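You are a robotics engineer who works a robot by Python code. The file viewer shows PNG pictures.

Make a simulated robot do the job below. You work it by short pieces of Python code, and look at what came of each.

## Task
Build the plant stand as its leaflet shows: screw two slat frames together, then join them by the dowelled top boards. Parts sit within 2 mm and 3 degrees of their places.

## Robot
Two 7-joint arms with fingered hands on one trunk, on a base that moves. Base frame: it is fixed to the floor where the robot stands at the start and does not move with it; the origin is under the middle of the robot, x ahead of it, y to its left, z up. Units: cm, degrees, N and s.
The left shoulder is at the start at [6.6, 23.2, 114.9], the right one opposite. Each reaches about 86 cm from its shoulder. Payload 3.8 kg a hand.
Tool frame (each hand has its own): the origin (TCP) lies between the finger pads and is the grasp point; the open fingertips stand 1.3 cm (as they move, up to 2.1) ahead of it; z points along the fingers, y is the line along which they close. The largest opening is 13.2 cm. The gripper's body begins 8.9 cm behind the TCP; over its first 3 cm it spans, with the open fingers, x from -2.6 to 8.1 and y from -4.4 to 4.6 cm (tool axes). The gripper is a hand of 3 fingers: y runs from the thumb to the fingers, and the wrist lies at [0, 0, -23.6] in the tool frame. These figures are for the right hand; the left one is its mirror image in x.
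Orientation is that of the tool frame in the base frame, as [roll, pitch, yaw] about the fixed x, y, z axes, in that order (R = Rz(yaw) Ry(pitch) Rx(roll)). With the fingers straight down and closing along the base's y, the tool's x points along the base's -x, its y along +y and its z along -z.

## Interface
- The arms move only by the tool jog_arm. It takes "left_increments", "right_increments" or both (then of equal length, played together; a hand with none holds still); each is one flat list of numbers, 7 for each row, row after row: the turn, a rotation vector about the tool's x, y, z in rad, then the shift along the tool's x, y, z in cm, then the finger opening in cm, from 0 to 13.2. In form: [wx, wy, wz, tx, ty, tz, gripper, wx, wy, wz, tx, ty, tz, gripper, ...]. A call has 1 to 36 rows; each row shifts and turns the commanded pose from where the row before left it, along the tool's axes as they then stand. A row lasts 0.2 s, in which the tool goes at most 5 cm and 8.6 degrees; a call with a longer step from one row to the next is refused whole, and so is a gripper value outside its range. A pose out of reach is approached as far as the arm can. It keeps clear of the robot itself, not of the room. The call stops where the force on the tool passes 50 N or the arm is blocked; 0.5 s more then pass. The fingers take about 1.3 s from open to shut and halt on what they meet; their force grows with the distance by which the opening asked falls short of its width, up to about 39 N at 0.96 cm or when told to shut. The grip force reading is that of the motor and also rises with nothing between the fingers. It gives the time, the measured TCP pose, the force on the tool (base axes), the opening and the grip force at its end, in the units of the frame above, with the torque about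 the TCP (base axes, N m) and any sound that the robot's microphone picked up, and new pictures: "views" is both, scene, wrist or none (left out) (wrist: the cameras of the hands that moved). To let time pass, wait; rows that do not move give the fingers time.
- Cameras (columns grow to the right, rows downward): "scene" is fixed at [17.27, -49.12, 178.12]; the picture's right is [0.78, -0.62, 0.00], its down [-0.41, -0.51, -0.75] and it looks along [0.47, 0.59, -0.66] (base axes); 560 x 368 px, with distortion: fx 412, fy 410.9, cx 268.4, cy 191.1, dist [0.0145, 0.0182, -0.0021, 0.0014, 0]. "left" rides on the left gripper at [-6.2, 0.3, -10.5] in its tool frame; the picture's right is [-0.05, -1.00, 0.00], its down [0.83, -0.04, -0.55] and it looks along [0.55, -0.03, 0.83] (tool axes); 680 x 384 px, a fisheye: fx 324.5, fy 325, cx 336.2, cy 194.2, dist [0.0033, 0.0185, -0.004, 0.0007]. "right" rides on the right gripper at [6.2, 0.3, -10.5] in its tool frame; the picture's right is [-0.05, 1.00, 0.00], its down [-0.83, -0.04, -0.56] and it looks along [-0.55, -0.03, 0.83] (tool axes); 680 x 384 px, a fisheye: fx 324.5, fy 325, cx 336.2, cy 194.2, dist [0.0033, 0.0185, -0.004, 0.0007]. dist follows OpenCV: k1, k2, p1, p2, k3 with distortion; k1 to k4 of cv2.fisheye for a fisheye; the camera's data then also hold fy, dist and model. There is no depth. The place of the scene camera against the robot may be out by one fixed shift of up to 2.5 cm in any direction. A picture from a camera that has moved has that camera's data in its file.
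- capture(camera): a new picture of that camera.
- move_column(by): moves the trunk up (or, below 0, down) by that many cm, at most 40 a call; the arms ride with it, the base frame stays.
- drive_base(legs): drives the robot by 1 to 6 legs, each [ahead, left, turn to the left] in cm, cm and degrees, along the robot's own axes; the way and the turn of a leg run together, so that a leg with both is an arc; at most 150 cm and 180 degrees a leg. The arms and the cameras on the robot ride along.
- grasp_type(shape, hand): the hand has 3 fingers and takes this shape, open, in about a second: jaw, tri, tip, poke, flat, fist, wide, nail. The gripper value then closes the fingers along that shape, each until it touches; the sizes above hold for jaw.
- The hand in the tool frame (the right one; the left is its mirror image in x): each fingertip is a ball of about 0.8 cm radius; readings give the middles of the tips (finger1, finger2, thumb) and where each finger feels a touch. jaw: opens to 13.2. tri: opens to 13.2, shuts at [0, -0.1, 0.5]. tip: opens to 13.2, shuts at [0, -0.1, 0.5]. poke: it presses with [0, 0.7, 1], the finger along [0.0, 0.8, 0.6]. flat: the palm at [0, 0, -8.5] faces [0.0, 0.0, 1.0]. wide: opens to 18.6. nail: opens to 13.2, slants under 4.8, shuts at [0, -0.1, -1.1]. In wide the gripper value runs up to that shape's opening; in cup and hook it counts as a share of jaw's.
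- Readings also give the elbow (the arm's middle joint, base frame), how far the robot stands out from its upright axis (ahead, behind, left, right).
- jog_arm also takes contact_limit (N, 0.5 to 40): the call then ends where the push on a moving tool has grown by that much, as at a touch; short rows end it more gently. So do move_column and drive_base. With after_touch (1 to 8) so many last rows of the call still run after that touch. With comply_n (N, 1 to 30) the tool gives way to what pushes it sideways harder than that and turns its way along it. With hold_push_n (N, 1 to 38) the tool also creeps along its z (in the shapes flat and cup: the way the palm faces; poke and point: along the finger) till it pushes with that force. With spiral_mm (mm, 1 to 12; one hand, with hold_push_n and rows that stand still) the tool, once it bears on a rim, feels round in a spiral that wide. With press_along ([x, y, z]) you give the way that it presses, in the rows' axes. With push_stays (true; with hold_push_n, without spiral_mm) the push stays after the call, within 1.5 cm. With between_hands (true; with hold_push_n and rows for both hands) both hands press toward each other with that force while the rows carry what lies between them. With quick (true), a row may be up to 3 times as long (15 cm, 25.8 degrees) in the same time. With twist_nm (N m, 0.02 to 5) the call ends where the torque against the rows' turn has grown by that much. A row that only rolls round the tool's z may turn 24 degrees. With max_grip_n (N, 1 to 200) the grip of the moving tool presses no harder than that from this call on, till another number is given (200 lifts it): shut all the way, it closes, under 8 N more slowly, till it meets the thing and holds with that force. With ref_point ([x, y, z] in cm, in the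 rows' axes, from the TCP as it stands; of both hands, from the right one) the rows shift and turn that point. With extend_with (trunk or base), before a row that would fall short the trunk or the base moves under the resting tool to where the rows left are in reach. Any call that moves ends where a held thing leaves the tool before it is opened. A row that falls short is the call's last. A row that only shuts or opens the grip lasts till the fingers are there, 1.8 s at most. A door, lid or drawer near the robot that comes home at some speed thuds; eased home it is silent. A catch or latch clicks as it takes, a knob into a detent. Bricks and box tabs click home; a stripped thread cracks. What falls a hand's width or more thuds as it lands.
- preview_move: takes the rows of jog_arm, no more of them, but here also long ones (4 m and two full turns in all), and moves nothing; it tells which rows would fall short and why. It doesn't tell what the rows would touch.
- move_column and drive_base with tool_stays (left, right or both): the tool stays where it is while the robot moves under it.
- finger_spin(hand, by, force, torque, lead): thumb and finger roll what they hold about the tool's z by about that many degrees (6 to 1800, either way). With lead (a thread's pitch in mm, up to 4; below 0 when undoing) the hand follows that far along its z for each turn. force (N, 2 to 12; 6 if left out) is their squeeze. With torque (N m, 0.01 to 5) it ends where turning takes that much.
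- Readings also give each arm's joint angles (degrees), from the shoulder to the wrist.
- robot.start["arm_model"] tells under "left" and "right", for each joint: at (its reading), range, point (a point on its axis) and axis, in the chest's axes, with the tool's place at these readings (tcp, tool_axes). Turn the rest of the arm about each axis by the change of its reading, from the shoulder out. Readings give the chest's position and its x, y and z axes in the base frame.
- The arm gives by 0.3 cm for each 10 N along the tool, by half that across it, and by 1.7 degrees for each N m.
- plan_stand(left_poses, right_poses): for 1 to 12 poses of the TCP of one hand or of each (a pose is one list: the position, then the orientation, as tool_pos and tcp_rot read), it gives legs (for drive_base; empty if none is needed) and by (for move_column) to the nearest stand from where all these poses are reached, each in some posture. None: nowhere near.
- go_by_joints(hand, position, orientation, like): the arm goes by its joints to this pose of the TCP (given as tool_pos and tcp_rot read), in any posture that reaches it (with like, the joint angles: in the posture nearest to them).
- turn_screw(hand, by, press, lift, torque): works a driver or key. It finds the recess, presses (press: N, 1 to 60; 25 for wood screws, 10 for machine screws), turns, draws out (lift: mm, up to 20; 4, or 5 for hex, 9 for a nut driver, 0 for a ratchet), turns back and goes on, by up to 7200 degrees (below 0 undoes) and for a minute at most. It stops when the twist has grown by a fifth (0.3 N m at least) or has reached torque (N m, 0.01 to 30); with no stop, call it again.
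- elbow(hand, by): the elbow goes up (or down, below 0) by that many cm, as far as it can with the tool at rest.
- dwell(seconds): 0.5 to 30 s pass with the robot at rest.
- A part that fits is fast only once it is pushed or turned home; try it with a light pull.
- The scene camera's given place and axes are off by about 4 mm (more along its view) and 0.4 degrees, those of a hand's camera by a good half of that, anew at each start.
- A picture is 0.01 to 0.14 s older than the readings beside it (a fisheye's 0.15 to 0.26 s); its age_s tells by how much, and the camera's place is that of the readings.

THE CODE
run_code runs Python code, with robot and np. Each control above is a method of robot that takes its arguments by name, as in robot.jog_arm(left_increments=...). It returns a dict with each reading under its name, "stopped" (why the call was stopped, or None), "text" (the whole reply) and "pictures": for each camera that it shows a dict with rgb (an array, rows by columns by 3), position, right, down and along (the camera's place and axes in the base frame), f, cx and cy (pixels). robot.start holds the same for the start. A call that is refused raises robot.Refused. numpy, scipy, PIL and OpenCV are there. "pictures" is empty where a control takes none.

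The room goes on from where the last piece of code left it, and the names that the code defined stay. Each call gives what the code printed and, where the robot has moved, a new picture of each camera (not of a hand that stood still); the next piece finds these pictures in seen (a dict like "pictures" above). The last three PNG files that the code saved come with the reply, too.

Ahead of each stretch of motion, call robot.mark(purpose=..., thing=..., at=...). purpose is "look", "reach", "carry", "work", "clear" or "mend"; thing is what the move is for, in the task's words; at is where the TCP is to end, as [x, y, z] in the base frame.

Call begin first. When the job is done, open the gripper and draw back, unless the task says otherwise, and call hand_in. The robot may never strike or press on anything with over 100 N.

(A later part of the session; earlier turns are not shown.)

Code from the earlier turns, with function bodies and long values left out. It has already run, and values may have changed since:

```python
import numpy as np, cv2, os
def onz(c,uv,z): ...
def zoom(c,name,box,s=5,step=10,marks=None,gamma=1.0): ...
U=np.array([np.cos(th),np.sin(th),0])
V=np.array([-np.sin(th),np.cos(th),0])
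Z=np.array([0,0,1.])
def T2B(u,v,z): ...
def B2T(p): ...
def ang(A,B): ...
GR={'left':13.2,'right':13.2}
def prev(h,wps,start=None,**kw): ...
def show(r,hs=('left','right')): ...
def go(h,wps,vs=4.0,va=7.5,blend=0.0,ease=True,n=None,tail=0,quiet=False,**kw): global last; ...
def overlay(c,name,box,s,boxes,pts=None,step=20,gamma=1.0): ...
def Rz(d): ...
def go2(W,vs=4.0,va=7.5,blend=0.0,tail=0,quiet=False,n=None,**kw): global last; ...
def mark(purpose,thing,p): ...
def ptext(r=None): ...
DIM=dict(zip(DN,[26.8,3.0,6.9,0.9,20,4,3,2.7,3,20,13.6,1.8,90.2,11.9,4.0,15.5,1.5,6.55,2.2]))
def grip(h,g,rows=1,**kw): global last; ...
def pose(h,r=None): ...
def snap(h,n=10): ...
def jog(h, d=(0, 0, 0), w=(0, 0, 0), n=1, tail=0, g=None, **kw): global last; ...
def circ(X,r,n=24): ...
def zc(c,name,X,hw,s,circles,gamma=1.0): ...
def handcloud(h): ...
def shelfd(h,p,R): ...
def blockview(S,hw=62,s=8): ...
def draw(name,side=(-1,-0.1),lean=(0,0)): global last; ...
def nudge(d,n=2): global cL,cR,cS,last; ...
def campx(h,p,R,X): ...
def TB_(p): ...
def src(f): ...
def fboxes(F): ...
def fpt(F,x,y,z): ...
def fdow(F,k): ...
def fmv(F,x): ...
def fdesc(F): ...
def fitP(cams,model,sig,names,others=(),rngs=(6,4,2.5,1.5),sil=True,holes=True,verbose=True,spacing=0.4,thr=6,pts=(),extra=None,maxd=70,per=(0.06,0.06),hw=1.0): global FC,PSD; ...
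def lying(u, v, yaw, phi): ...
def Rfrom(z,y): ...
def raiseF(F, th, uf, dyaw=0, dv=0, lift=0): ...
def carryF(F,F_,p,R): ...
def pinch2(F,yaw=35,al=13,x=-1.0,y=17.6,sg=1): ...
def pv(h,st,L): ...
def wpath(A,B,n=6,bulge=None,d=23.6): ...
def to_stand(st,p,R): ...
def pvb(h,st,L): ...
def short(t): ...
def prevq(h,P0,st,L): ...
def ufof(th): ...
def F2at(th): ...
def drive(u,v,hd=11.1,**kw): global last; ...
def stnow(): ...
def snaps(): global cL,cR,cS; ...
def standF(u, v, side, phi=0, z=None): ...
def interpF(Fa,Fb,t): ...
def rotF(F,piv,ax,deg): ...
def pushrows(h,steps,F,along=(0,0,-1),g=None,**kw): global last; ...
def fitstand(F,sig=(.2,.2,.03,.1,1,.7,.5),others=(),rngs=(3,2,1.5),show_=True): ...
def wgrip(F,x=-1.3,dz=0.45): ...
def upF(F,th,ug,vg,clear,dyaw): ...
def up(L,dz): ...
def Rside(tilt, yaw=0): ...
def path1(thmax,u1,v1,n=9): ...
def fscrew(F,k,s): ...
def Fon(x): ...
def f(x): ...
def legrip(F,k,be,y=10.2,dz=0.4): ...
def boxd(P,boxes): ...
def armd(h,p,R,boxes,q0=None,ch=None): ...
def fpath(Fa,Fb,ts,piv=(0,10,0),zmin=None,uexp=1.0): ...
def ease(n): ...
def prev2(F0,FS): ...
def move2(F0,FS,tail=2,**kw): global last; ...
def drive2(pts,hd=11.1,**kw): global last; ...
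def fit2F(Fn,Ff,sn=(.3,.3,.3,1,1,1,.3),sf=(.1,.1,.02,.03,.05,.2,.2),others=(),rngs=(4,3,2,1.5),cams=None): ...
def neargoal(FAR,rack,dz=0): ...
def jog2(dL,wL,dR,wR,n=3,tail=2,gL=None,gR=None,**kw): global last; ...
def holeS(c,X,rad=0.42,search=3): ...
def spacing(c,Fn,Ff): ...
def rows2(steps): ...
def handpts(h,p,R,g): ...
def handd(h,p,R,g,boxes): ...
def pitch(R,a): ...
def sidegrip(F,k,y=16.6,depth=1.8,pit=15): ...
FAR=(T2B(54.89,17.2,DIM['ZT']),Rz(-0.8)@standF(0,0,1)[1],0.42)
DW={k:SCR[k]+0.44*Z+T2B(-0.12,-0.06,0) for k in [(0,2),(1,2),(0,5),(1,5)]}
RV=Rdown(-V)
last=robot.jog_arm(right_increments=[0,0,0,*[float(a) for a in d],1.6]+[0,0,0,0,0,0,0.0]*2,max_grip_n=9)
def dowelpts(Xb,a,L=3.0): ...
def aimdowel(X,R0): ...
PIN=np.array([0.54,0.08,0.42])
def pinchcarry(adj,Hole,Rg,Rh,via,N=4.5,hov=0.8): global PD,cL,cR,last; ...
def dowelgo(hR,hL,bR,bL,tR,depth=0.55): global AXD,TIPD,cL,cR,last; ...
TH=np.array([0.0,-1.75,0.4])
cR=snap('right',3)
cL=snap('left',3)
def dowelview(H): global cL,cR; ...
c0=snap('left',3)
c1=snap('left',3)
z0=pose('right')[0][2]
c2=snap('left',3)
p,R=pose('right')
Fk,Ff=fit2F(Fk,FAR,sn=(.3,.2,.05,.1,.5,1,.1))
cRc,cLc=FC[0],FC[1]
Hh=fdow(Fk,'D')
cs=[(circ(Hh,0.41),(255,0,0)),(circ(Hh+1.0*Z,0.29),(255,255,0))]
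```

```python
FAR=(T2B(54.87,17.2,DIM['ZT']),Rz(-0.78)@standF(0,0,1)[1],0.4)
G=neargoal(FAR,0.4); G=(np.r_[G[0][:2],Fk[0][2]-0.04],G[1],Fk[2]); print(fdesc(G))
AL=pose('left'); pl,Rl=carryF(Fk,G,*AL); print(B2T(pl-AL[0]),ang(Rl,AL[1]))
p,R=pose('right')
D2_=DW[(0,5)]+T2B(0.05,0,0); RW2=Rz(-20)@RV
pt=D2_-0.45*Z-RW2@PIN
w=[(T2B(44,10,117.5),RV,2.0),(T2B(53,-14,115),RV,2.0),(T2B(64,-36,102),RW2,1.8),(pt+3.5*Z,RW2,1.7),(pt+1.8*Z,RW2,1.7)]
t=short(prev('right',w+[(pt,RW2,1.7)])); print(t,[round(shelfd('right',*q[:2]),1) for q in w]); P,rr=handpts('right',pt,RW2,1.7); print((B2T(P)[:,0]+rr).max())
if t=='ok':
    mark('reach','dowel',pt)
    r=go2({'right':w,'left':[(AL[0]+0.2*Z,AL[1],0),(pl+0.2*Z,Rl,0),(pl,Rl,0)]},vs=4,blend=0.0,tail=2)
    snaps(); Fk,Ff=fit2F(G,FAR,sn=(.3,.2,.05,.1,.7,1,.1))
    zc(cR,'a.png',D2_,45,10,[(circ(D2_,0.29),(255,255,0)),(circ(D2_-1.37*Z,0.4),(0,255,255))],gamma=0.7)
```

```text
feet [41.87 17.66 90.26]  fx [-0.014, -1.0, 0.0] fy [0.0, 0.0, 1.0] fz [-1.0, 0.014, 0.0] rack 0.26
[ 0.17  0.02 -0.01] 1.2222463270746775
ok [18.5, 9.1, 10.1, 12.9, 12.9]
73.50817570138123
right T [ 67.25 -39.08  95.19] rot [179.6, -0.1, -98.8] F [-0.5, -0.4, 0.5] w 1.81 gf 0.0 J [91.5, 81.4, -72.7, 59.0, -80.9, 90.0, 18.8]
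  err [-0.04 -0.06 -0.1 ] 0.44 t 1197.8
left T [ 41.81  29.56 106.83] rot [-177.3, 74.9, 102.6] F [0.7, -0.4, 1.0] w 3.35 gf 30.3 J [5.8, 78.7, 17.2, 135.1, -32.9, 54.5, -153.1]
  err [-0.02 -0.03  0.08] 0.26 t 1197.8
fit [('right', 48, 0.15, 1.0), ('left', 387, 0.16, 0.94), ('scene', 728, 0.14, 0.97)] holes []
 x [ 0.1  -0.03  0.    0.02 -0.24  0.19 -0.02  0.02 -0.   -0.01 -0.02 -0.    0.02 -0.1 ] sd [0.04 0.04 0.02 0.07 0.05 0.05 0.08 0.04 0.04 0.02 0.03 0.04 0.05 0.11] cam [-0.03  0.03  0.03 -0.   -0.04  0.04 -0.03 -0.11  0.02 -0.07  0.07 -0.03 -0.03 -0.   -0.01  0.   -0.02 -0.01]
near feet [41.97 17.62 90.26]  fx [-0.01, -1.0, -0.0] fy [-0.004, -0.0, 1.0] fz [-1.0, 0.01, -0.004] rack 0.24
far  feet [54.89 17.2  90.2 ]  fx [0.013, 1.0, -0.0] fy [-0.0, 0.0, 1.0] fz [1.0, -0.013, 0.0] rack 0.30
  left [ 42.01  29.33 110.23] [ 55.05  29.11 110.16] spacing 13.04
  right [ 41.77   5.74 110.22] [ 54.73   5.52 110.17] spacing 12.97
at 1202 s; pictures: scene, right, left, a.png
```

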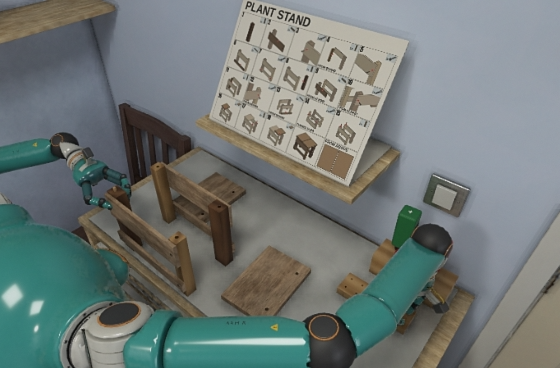

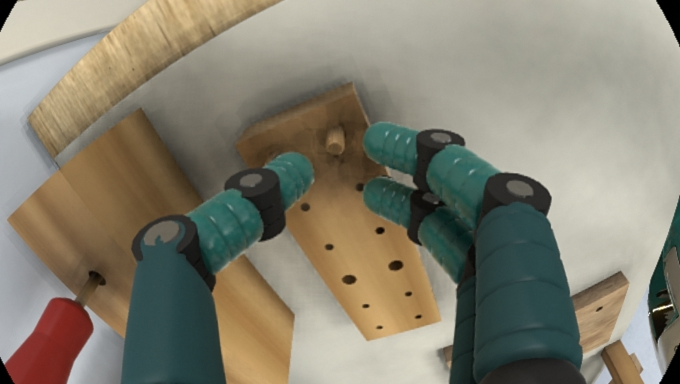

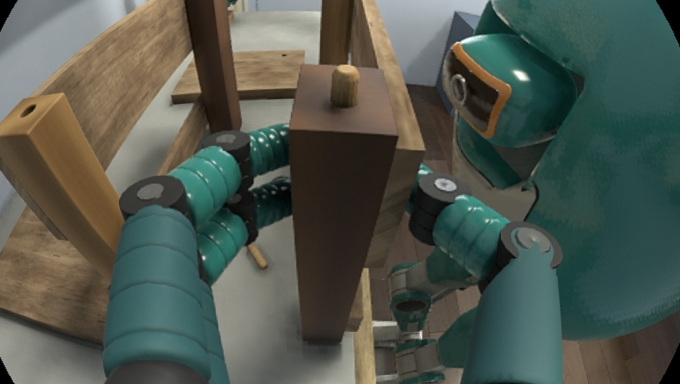

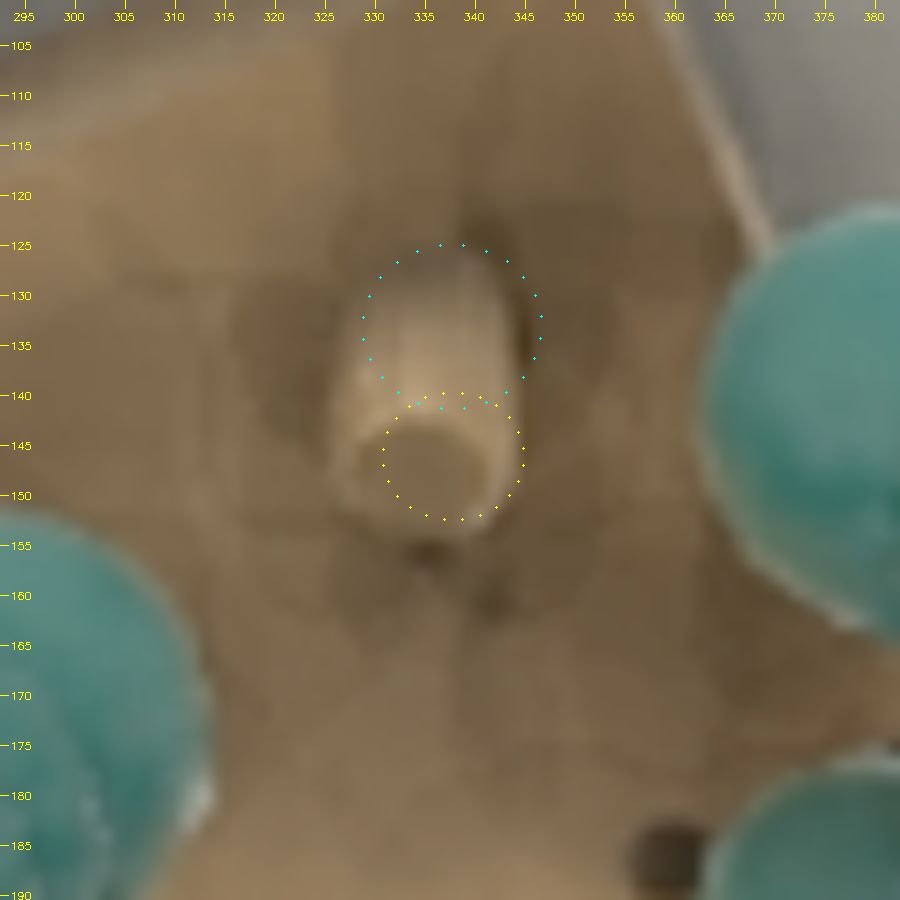

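```python
AL=pose('left')
pF,RF_=sidegrip(FAR,'G',pit=15,depth=1.35)
w=[(AL[0]+5.2*V+0.6*Z,AL[1],5.6),(pF+5.2*V+0.6*Z,RF_,5.6),(pF+2.5*V+0.3*Z,RF_,5.6)]
t=short(prev('left',w+[(pF,RF_,5.4)])); print(t,[handd('left',p,R,g,fboxes(Fk)+fboxes(FAR)) for p,R,g in w+[(pF,RF_,5.4)]])
if t=='ok':
    mark('reach','slat frame',pF)
    last=robot.jog_arm(left_increments=[float(a) for g in (3.3,3.8,4.2,4.2,4.6,5.6) for a in (0,0,0,0,0,0,g)]); GR['left']=5.6
    r=go('left',w,vs=2.5,blend=0.4,tail=2)
    snaps(); Fk,Ff=fit2F(Fk,FAR,sn=(.2,.2,.05,.1,.5,.5,.1))
    overlay(FC[1],'o.png',(0,0,680,384),2,fboxes(Fk)+fboxes(Ff))
```

```text
ok [2.72, 3.06, 1.04, 0.78]
left T [ 55.41  32.19 106.85] rot [-179.2, 75.1, 101.0] F [-0.3, -0.5, 0.5] w 5.5 gf 0.1 J [39.0, 70.4, -3.1, 108.2, -39.7, 69.0, -150.3]
  err [-0.06 -0.06 -0.21] 0.24 t 1209.4
fit [('right', 46, 0.13, 0.98), ('left', 425, 0.19, 0.96), ('scene', 762, 0.14, 0.96)] holes []
 x [-0.01 -0.05 -0.01 -0.1   0.22 -0.05 -0.    0.01  0.06 -0.01 -0.   -0.    0.08  0.04] sd [0.04 0.05 0.02 0.07 0.07 0.05 0.09 0.04 0.05 0.02 0.03 0.04 0.05 0.12] cam [ 0.   -0.05  0.04  0.05 -0.03 -0.04 -0.08 -0.17 -0.02 -0.02  0.11  0.   -0.04 -0.01  0.    0.01 -0.03 -0.01]
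near feet [41.96 17.57 90.26]  fx [-0.011, -1.0, 0.002] fy [-0.0, 0.002, 1.0] fz [-1.0, 0.011, -0.0] rack 0.23
far  feet [54.88 17.26 90.2 ]  fx [0.012, 1.0, -0.0] fy [-0.0, 0.0, 1.0] fz [1.0, -0.012, 0.0] rack 0.44
  left [ 42.08  29.32 110.2 ] [ 55.03  29.21 110.17] spacing 12.94
  right [ 41.82   5.72 110.24] [ 54.74   5.62 110.17] spacing 12.92
at 1209 s; pictures: scene, left, o.png
```

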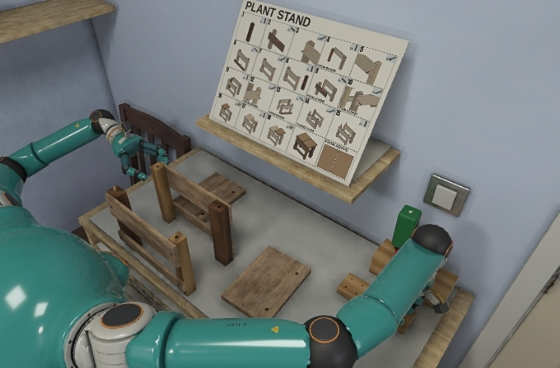

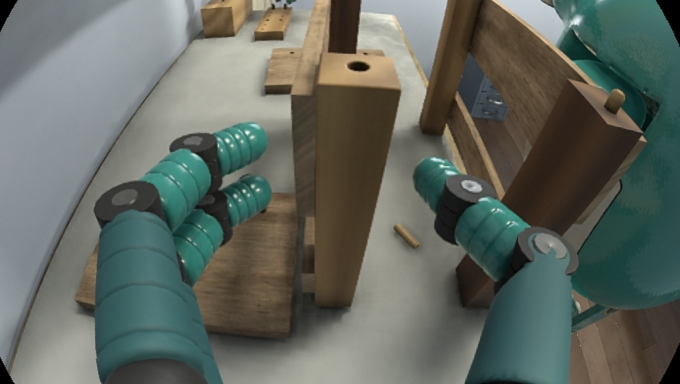

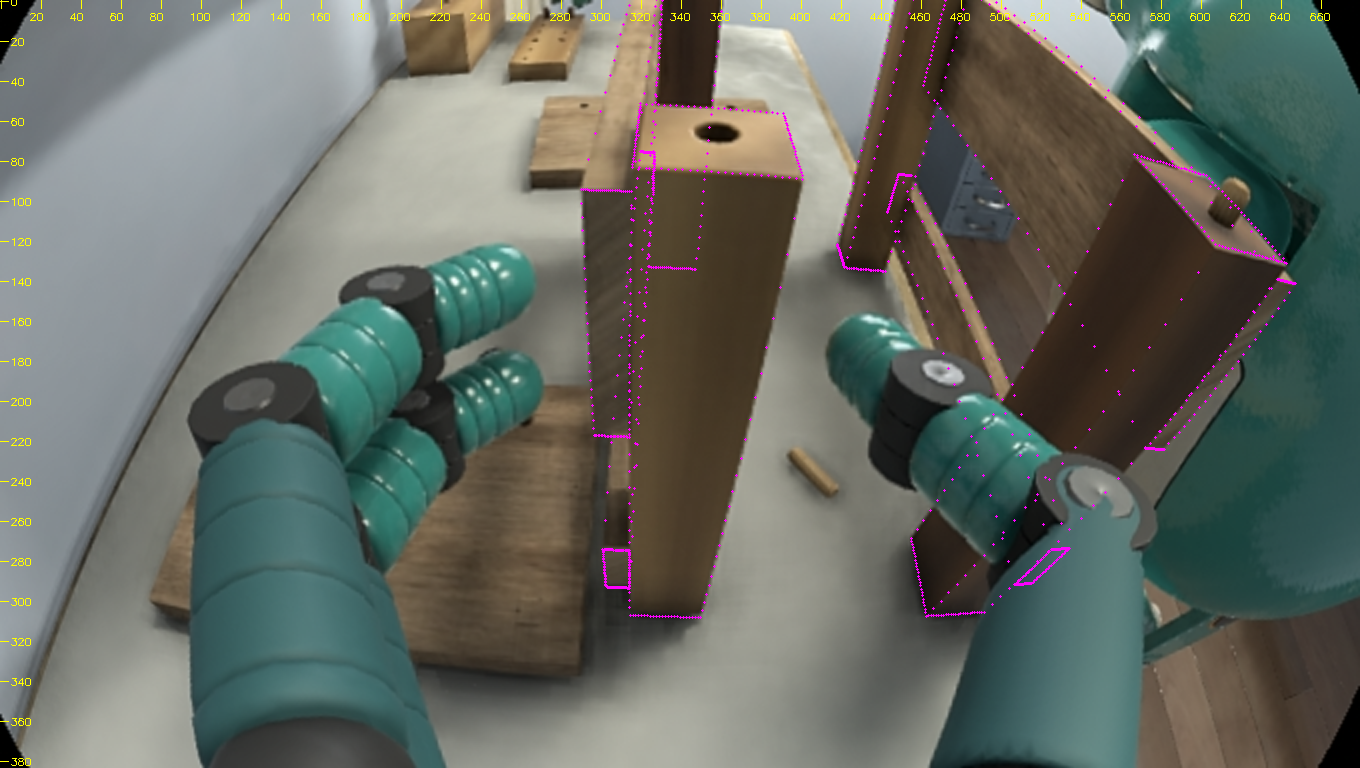

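```python
NEAR=(np.r_[Fk[0][:2],DIM['ZT']],Rz(-0.62)@standF(0,0,-1)[1],0.35)
D2_=np.ravel(onz(cR,(334.6,148.3),93.57)); print(B2T(D2_))
pt=D2_-0.45*Z-RW2@PIN
r=go2({'left':[(pF+0.02*U,RF_,5.0)],'right':[(pt,RW2,1.7)]},vs=1.0,tail=2,contact_limit=3)
if not r['stopped']:
    grip('left',0,rows=1,max_grip_n=30)
    snaps(); p,R=pose('right'); print('dowel top in tool',(D2_-p)@R,last['right_fingertips'])
    zc(cR,'a.png',D2_,45,10,[(circ(D2_,0.29),(255,255,0)),(circ(D2_-1.37*Z,0.4),(0,255,255))],gamma=0.6)
    Fk,Ff=fit2F(NEAR,FAR,sn=(.1,.1,.05,.1,.1,.3,.1),sf=(.3,.2,.05,.1,.7,1,.1)); zoom(cL,'b.png',(320,75,400,125),10,5)
```

```text
[ 67.12 -39.35  93.57]
left T [ 55.47  29.7  106.75] rot [-179.4, 75.1, 100.8] F [-0.2, 0.0, 0.8] w 4.97 gf 0.1 J [41.9, 70.0, -6.7, 110.6, -41.2, 65.0, -148.5]
  err [-0.01 -0.03  0.01] 0.17 t 1211.0
right T [ 67.2  -39.03  93.51] rot [-179.8, -0.3, -99.0] F [-0.6, -0.3, 0.7] w 1.81 gf 0.0 J [92.0, 83.0, -73.6, 61.5, -80.5, 87.8, 20.0]
  err [-0.14 -0.15 -0.01] 0.34 t 1211.0
left grip 3.33 30.2 F [0.8, -0.1, 3.0] tips [[-1.14, 2.37, 0.5], [1.21, 2.46, 0.5], [-0.02, -2.21, 0.33]] 
left_touch: [[-1.19, 1.93, 0.46], [1.15, 1.93, 0.43], [0.01, -1.99, 0.21]]
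right_touch: [-, [-1.32, 1.61, 1.38], [-0.17, -1.94, 1.37]]
stops so far: 2, the hardest at 83 N
dowel top in tool [ 0.36 -0.03 -0.04] [[1.2, 1.72, 0.49], [-1.29, 1.71, 0.45], [0.01, -1.85, 0.39]]
fit [('right', 32, 0.17, 0.97), ('left', 409, 0.18, 0.95), ('scene', 753, 0.13, 0.97)] holes []
 x [-0.02  0.05 -0.01 -0.12  0.03 -0.02 -0.09  0.15 -0.01 -0.03 -0.07 -0.09  0.45  0.07] sd [0.04 0.04 0.03 0.06 0.06 0.05 0.08 0.04 0.04 0.03 0.07 0.06 0.05 0.08] cam [-0.05  0.02  0.05  0.01 -0.06  0.04 -0.06 -0.17  0.03 -0.06  0.08 -0.03 -0.04  0.   -0.   -0.   -0.03 -0.01]
near feet [41.94 17.62 90.19]  fx [-0.011, -1.0, 0.002] fy [0.001, 0.002, 1.0] fz [-1.0, 0.011, 0.001] rack 0.26
far  feet [55.02 17.19 90.18]  fx [0.006, 1.0, -0.001] fy [-0.002, 0.001, 1.0] fz [1.0, -0.006, 0.002] rack 0.47
  left [ 42.08  29.37 110.13] [ 55.06  29.17 110.13] spacing 12.98
  right [ 41.82   5.77 110.18] [ 54.92   5.58 110.16] spacing 13.10
at 1221 s; pictures: scene, right, left, a.png, b.png
```

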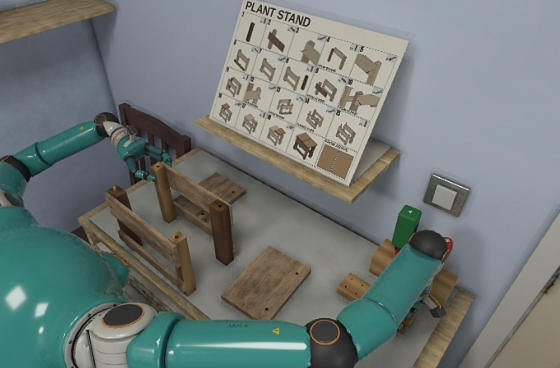

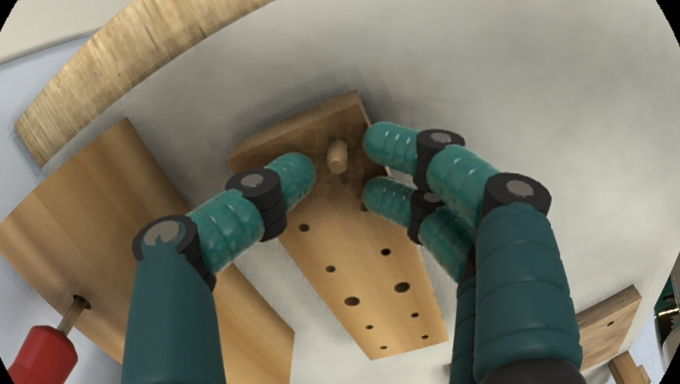

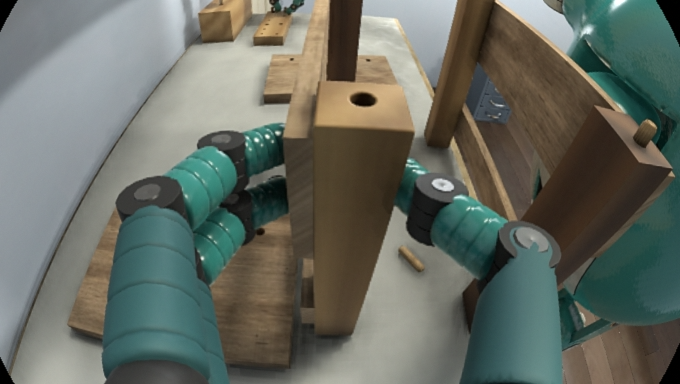

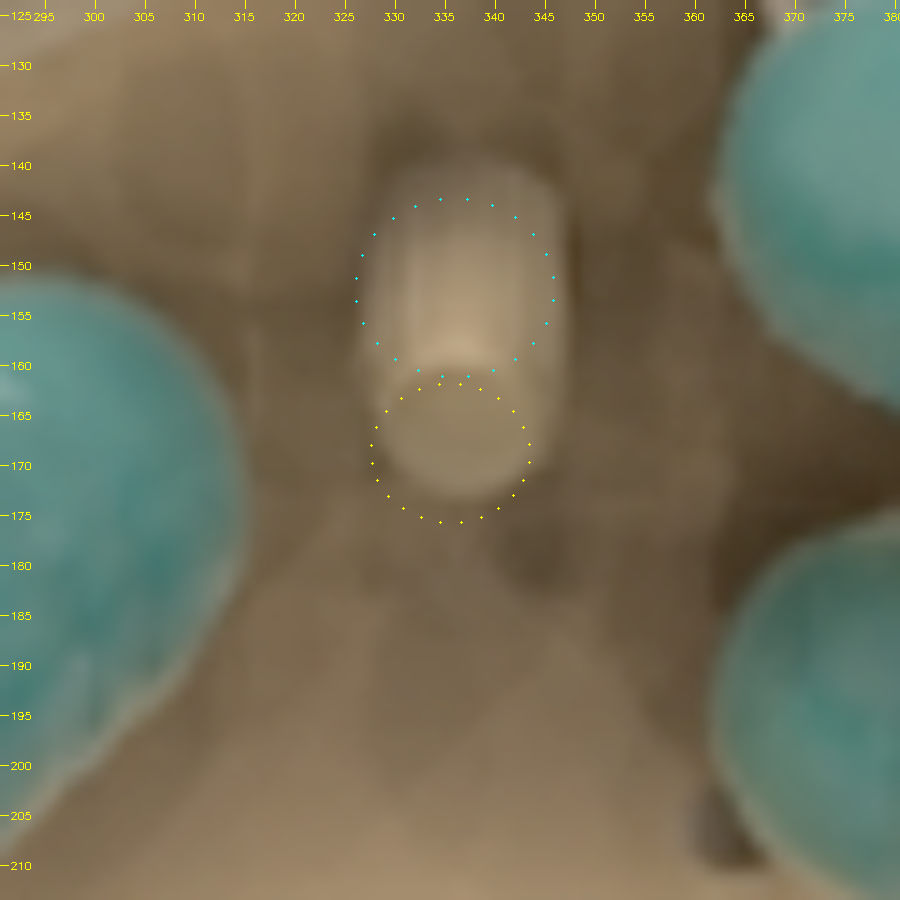

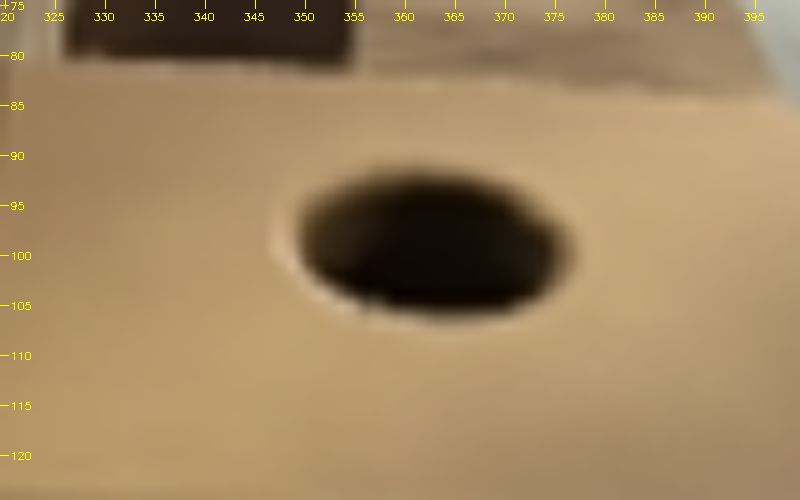

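```python
p,R=pose('right'); dt=(np.ravel(onz(cR,(336.6,166.5),93.57))-p)@R; print(dt)
adj=[dt[0]-0.575,dt[1]-0.08,-0.07]
HF=T2B(55.04,29.19,110.11)
via=[(T2B(64,-36,102),RW2,0),(T2B(54,-14,116),RV,0),(T2B(52,10,117),RV,0)]
ok=pinchcarry(adj,HF,RW2,RV,via)
if ok:
    p,R=PD; Xb=p+R@np.array([0.56,0.08,2.97])
    cs=dowelpts(Xb,Z,2.97)+[(circ(HF,0.41),(255,0,0))]
    zc(cR,'a.png',Xb+1*Z,36,12,cs,gamma=0.8); zc(cL,'b.png',Xb-0.1*Z,45,10,cs,gamma=0.7); print(B2T(Xb))
```

```text
[ 0.46  0.01 -0.04]
1225.5 closed 4.7 [[1.17, 0.88, 0.51], [-1.27, 0.87, 0.35], [0.1, -0.77, 0.46]] [[0.94, 0.55, 0.81], None, [0.42, -0.27, 0.48]] [-0.8, -0.1, 1.8]
1231.0 None 4.3 [[1.17, 0.88, 0.51], [-1.23, 0.83, 0.42], [0.1, -0.77, 0.46]] [[0.76, 0.27, 0.52], None, [0.42, -0.25, 0.44]]
[ 55.25  29.27 110.97]
at 1232 s; pictures: scene, right, a.png, b.png
```

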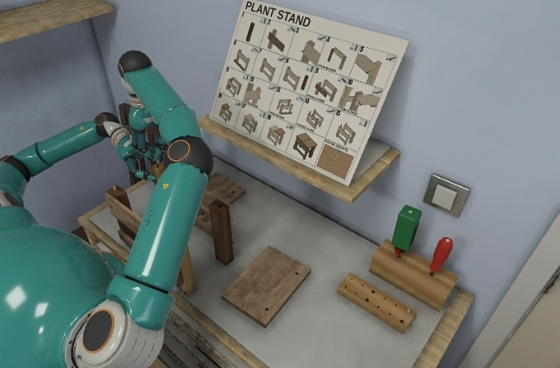

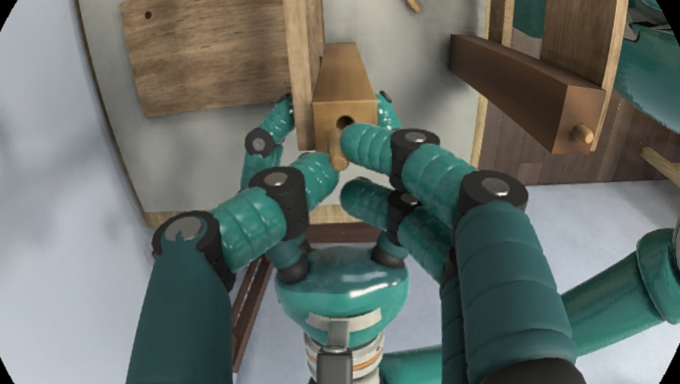

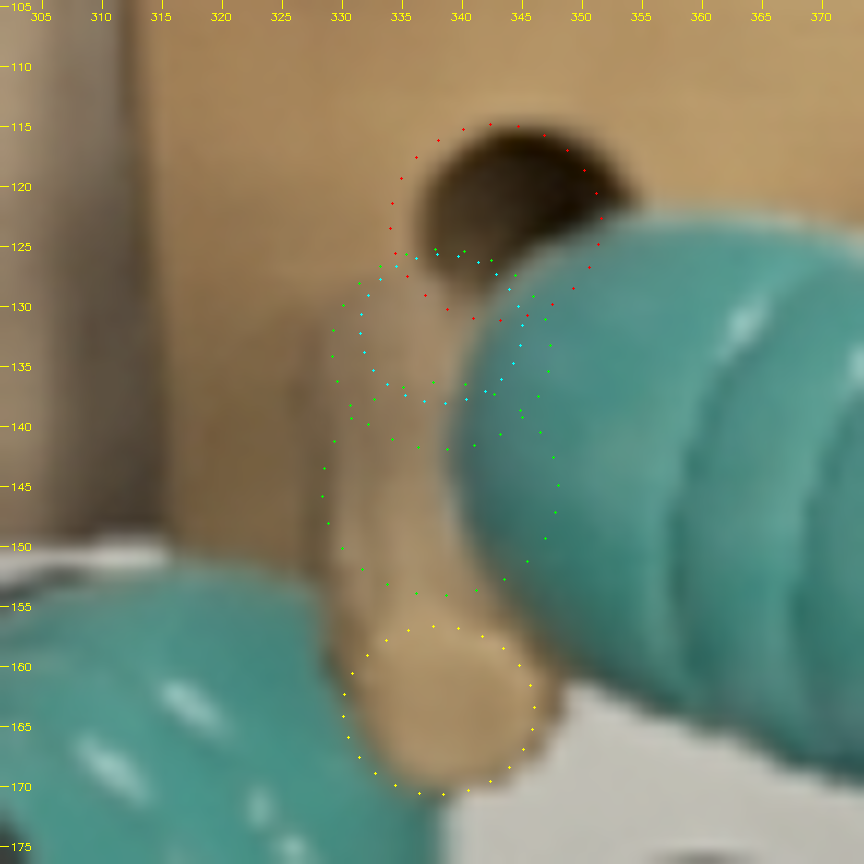

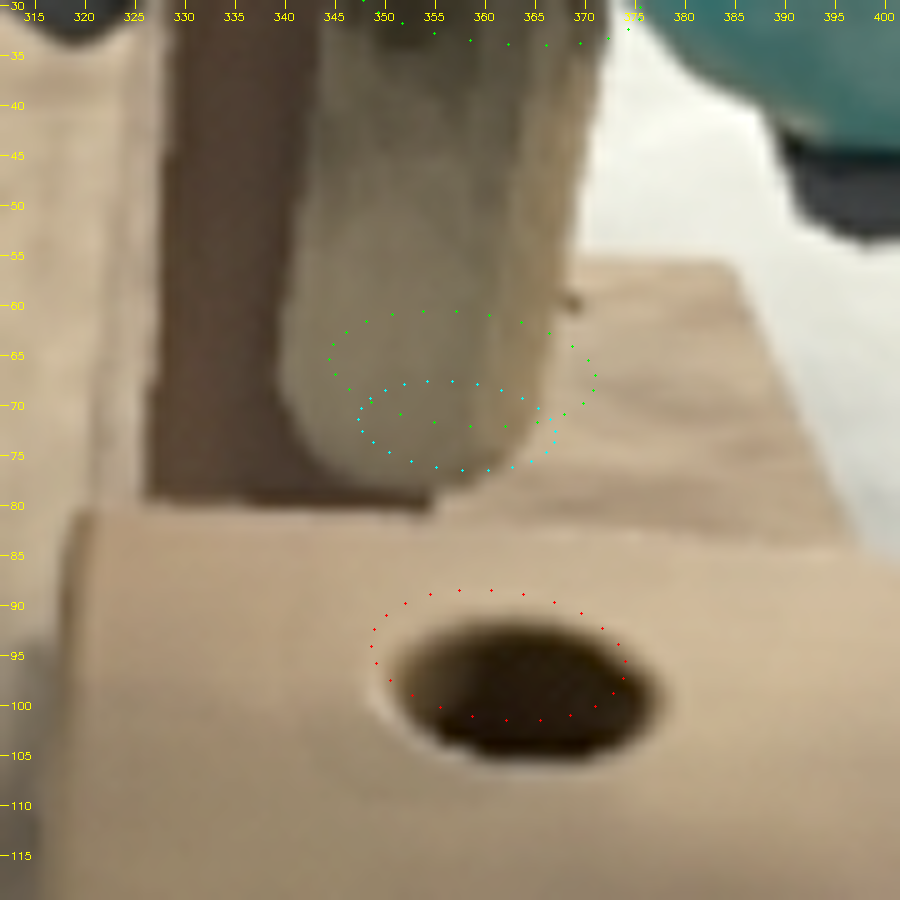

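```python
Xh=dowelgo((345.4,123.2),(364.3,98.9),(338.0,133.0),(352.6,73.8),(339.0,163.2))
```

```text
hole [ 54.93  29.24 110.  ] [0.01, 0.01] tip [ 55.33  29.33 110.93] [0.06, 0.06] axis [-0.04 -0.    1.  ]
1235.3 None [-0.5, 0.1, 1.5] [0.51, 0.9, 2.43] 4.7 [[1.19, 0.64, 0.51], [-1.23, 0.83, 0.42], [0.1, -0.77, 0.46]] [[0.82, 0.28, 0.54], None, [0.26, -0.44, 0.39]]
at 1236 s; pictures: scene, right, a.png, b.png
```

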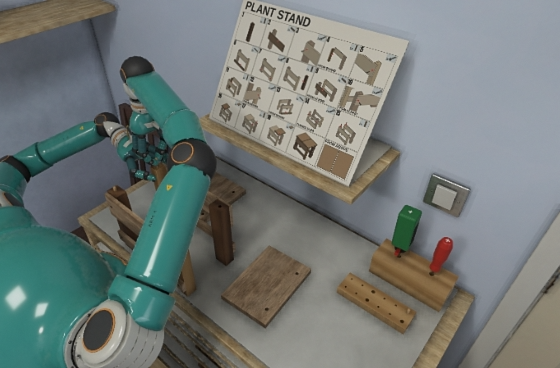

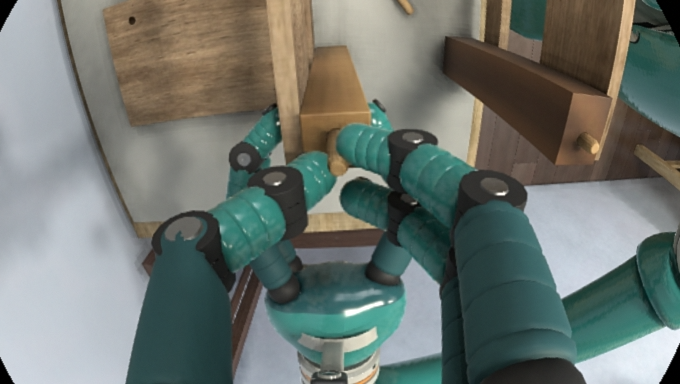

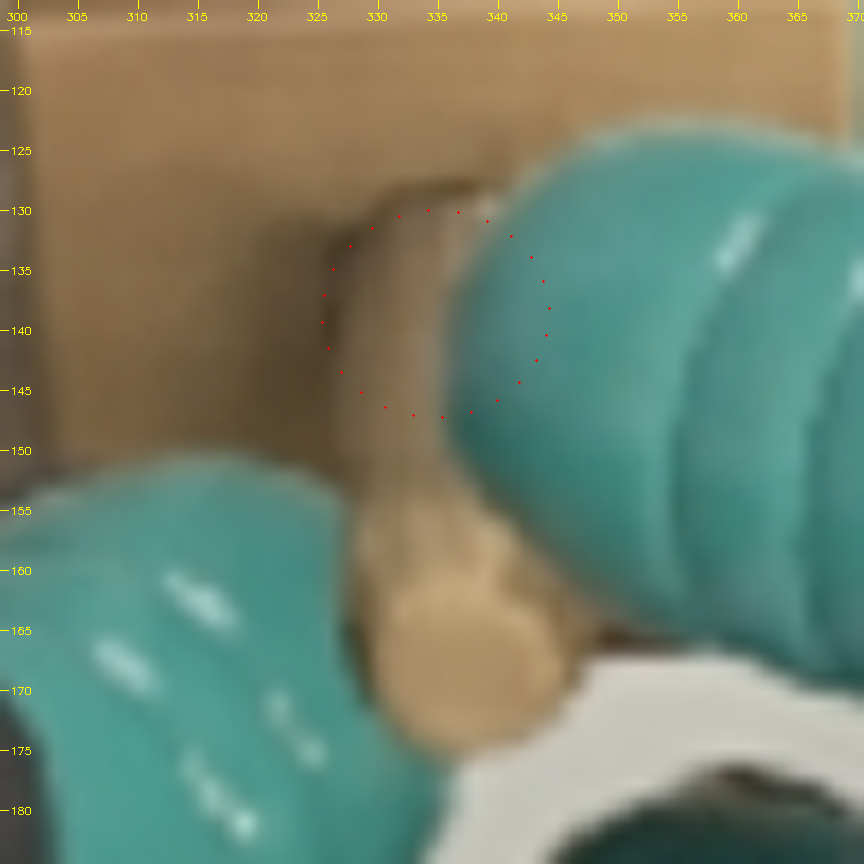

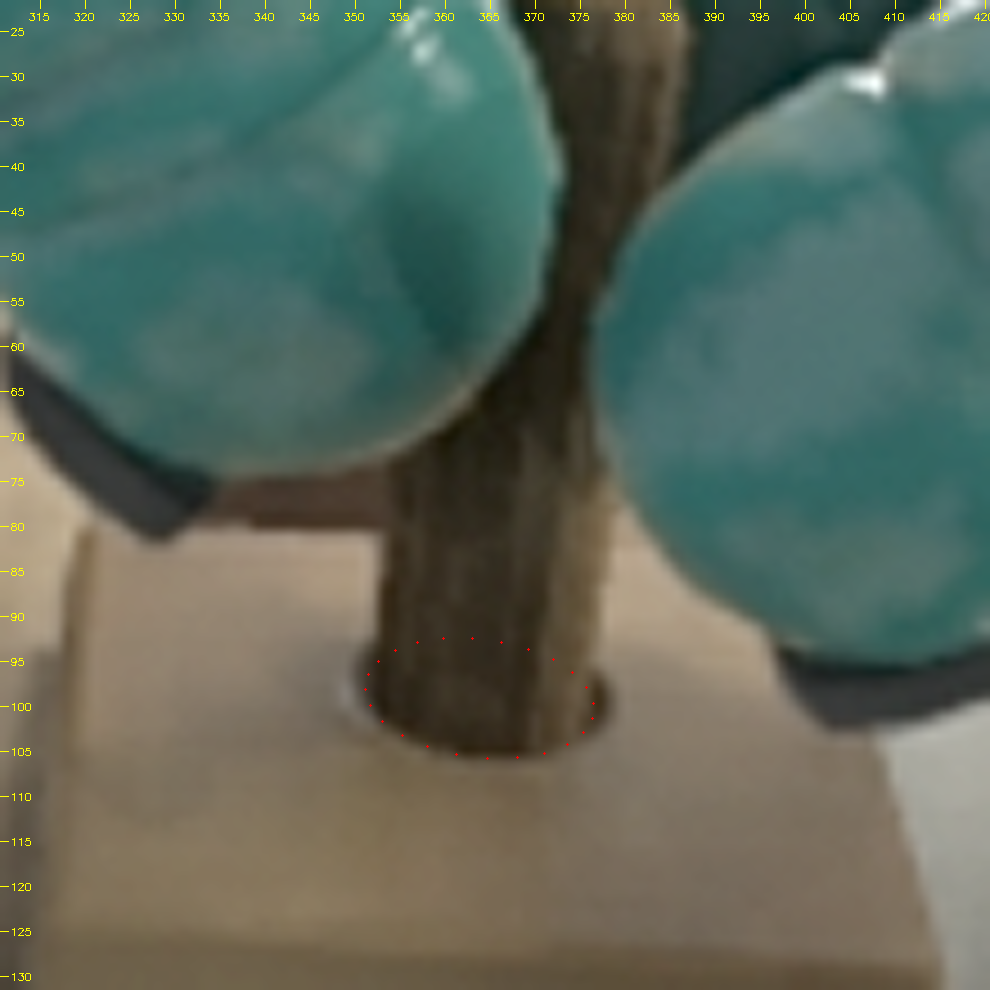

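```python
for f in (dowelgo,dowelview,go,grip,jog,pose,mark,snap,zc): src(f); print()
print(TH,PIN,HF,B2T(HF),Xh,B2T(Xh))
p,R=pose('right'); print(B2T(p),R.round(3), RV.round(3))
```

```text
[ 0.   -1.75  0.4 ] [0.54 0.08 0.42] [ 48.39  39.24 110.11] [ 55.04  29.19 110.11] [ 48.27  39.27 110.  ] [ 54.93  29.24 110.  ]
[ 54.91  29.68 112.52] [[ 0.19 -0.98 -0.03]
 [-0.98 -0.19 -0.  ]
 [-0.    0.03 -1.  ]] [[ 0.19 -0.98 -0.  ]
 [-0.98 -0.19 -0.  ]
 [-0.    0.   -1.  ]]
at 1238 s; pictures: none, as the robot has not moved
```

```python
HF=Xh.copy(); HF[2]=110.11
p,R=pose('right')
pp=HF+(2.87+0.85+0.35)*Z-RV@TH
mark('work','dowel',pp)
grip('right',1.7)
p,R=pose('right')
go('right',[(p+1.9*Z,RV,1.7),(pp,RV,1.7)],vs=1.0,blend=0.5,tail=1)
dowelview(HF)
print(last['right_fingertips'])
```

```text
right grip 1.7 0.0 F [-0.1, 0.7, 0.1] tips [[1.15, 1.65, 0.42], [-1.18, 1.61, 0.45], [-0.03, -1.63, 0.45]] 
left_touch: [[-1.23, 1.9, 0.51], [1.2, 1.78, 0.49], [-0.03, -1.97, 0.24]]
stops so far: 2, the hardest at 83 N
right T [ 53.22  29.3  114.64] rot [-180.0, -0.1, -78.8] F [0.1, 0.4, -0.3] w 1.69 gf 0.0 J [140.7, 17.4, -73.8, 62.7, -62.6, 101.2, 79.7]
  err [0.03 0.01 0.04] 0.11 t 1242.9
[[1.15, 1.65, 0.42], [-1.18, 1.61, 0.45], [-0.03, -1.63, 0.45]]
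at 1244 s; pictures: scene, right, a.png, b.png
```

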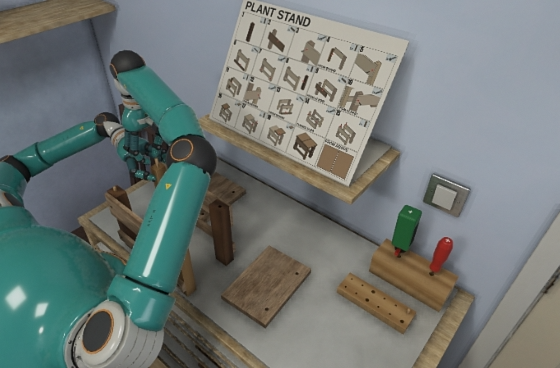

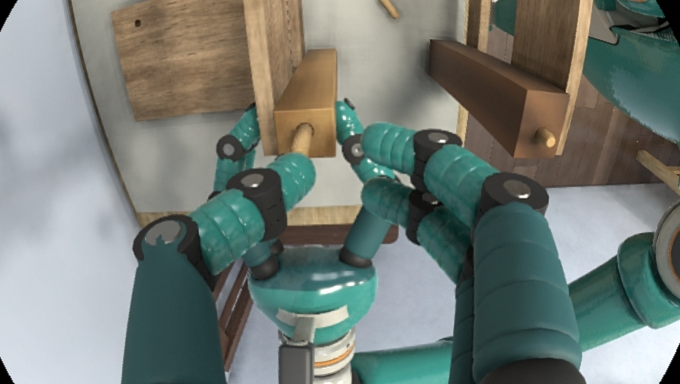

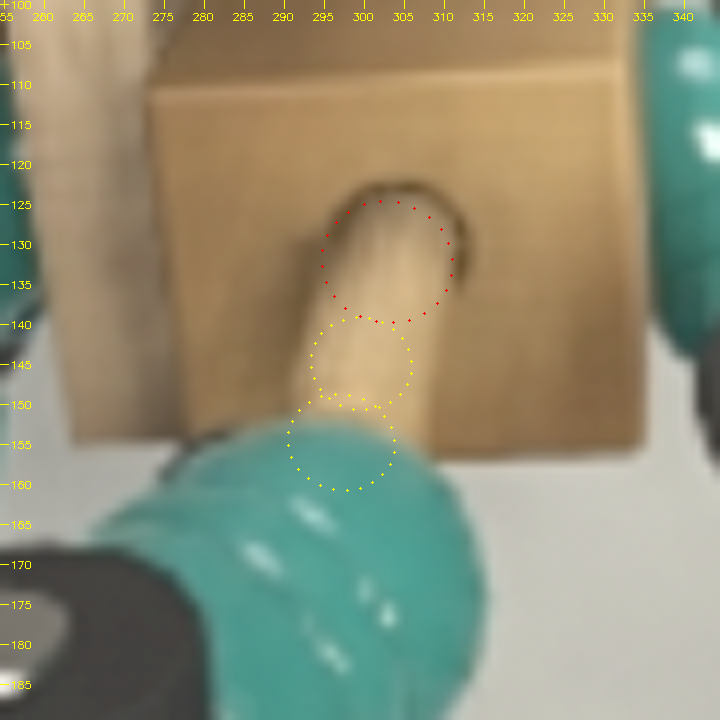

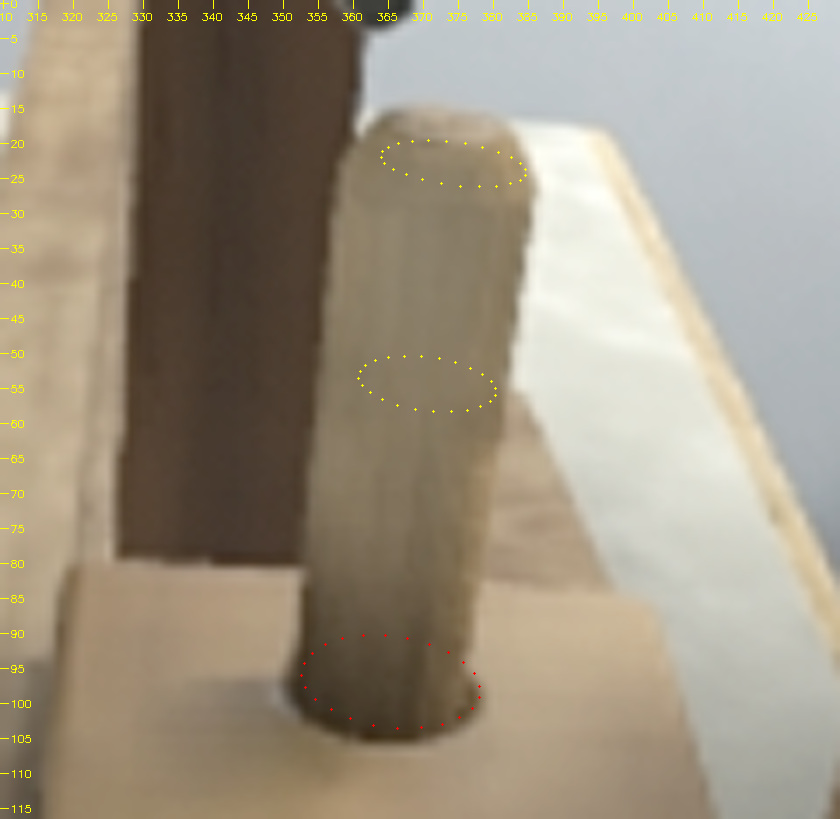

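```python
p,R=pose('right')
pq=T2B(53.25,29.23,112.25)
mark('work','dowel',pq)
go('right',[(pq+1.9*Z,RV,1.7),(pq+0.4*Z,RV,1.7)],vs=0.2,ease=False,contact_limit=14)
dowelview(HF)
print(last['right_fingertips'],last['stopped'],last['left_force'])
```

```text
STOPPED stopped in row 10 (right hand): the force on the tool changed by as much as was asked; the commanded pose now lies on the row's line, as far along as the tool got
right T [ 53.48  29.25 113.6 ] rot [-179.3, 0.2, -78.8] F [0.1, -1.1, 0.2] w 1.72 gf 0.1 J [139.8, 18.0, -74.2, 65.0, -63.4, 99.6, 80.7]
  err [0.1  0.02 0.91] 0.57 t 1248.5
[[1.15, 1.65, 0.42], [-1.18, 1.61, 0.45], [0.04, -1.9, 0.41]] stopped in row 10 (right hand): the force on the tool changed by as much as was asked; the commanded pose now lies on the row's line, as far along as the tool got [0.3, -0.3, 3.1]
at 1249 s; pictures: scene, right, a.png, b.png
```

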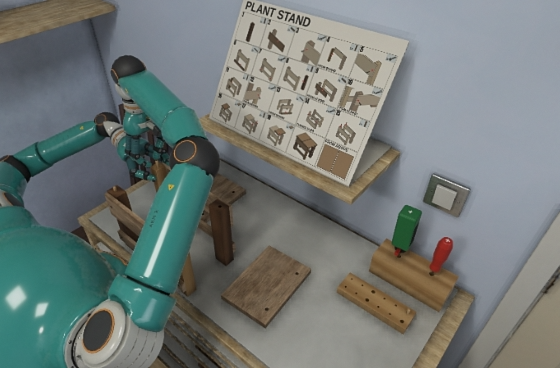

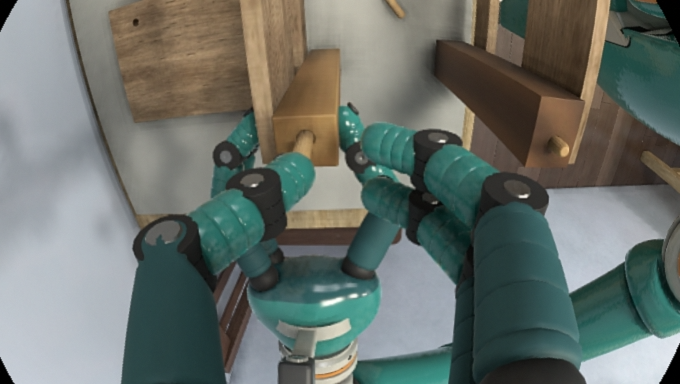

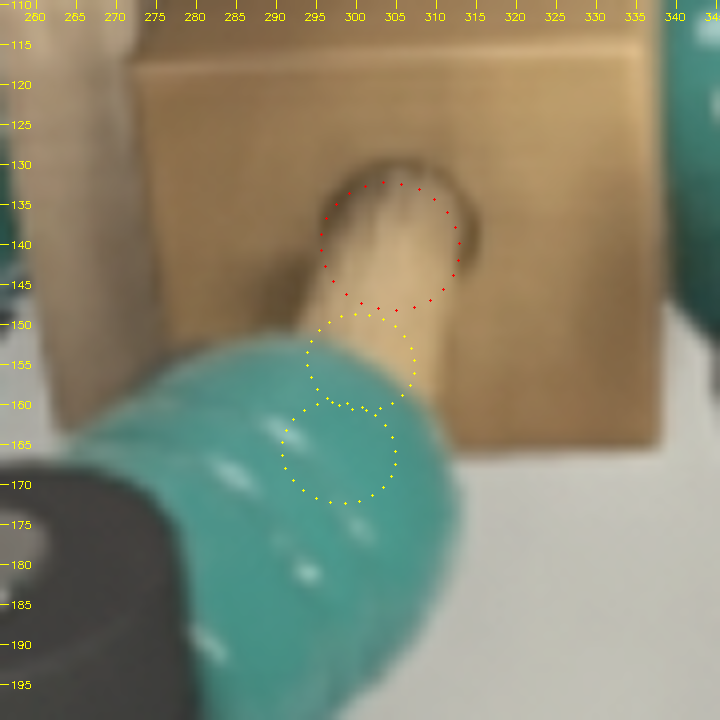

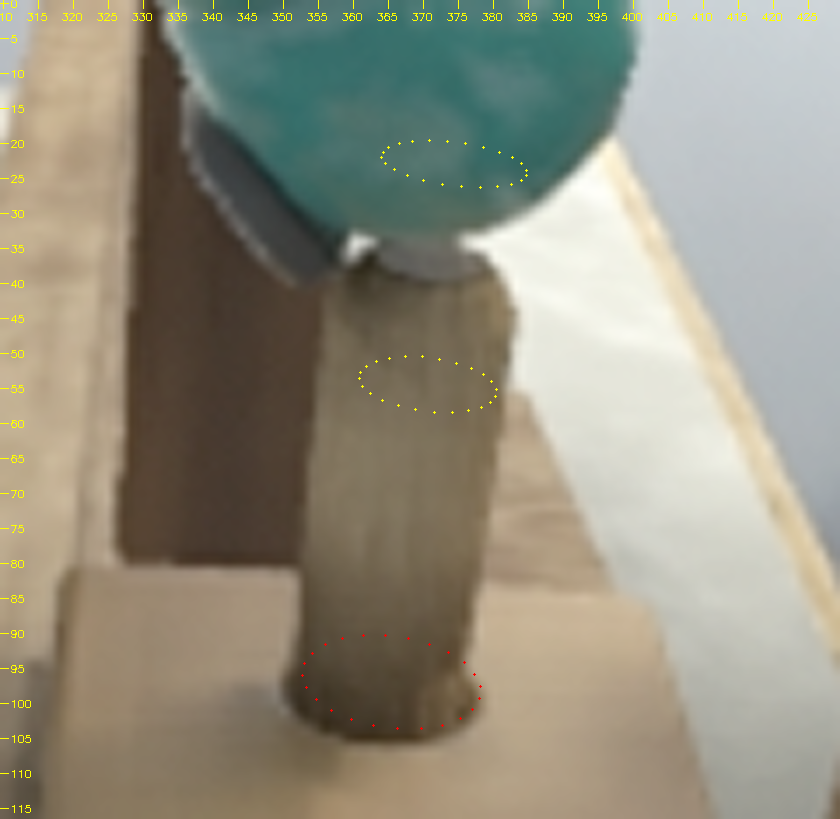

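```python
go('right',[(T2B(53.15,29.23,113.35),RV,1.7),(T2B(53.0,29.23,111.3),RV,1.7)],vs=0.2,ease=False,contact_limit=34)
dowelview(HF)
print(last['right_fingertips'],last['stopped'],last['left_force'])
```

```text
right T [ 53.28  29.19 112.66] rot [-178.9, 0.6, -79.0] F [5.5, 1.7, 30.1] w 1.72 gf 0.1 J [138.8, 18.6, -74.4, 67.5, -64.1, 98.0, 82.2]
  err [ 0.17 -0.09  1.37] 1.19 t 1254.2
[[1.15, 1.65, 0.42], [-1.18, 1.61, 0.45], [-0.05, -1.71, 0.43]] None [-4.0, 0.8, 2.0]
at 1255 s; pictures: scene, right, a.png, b.png
```

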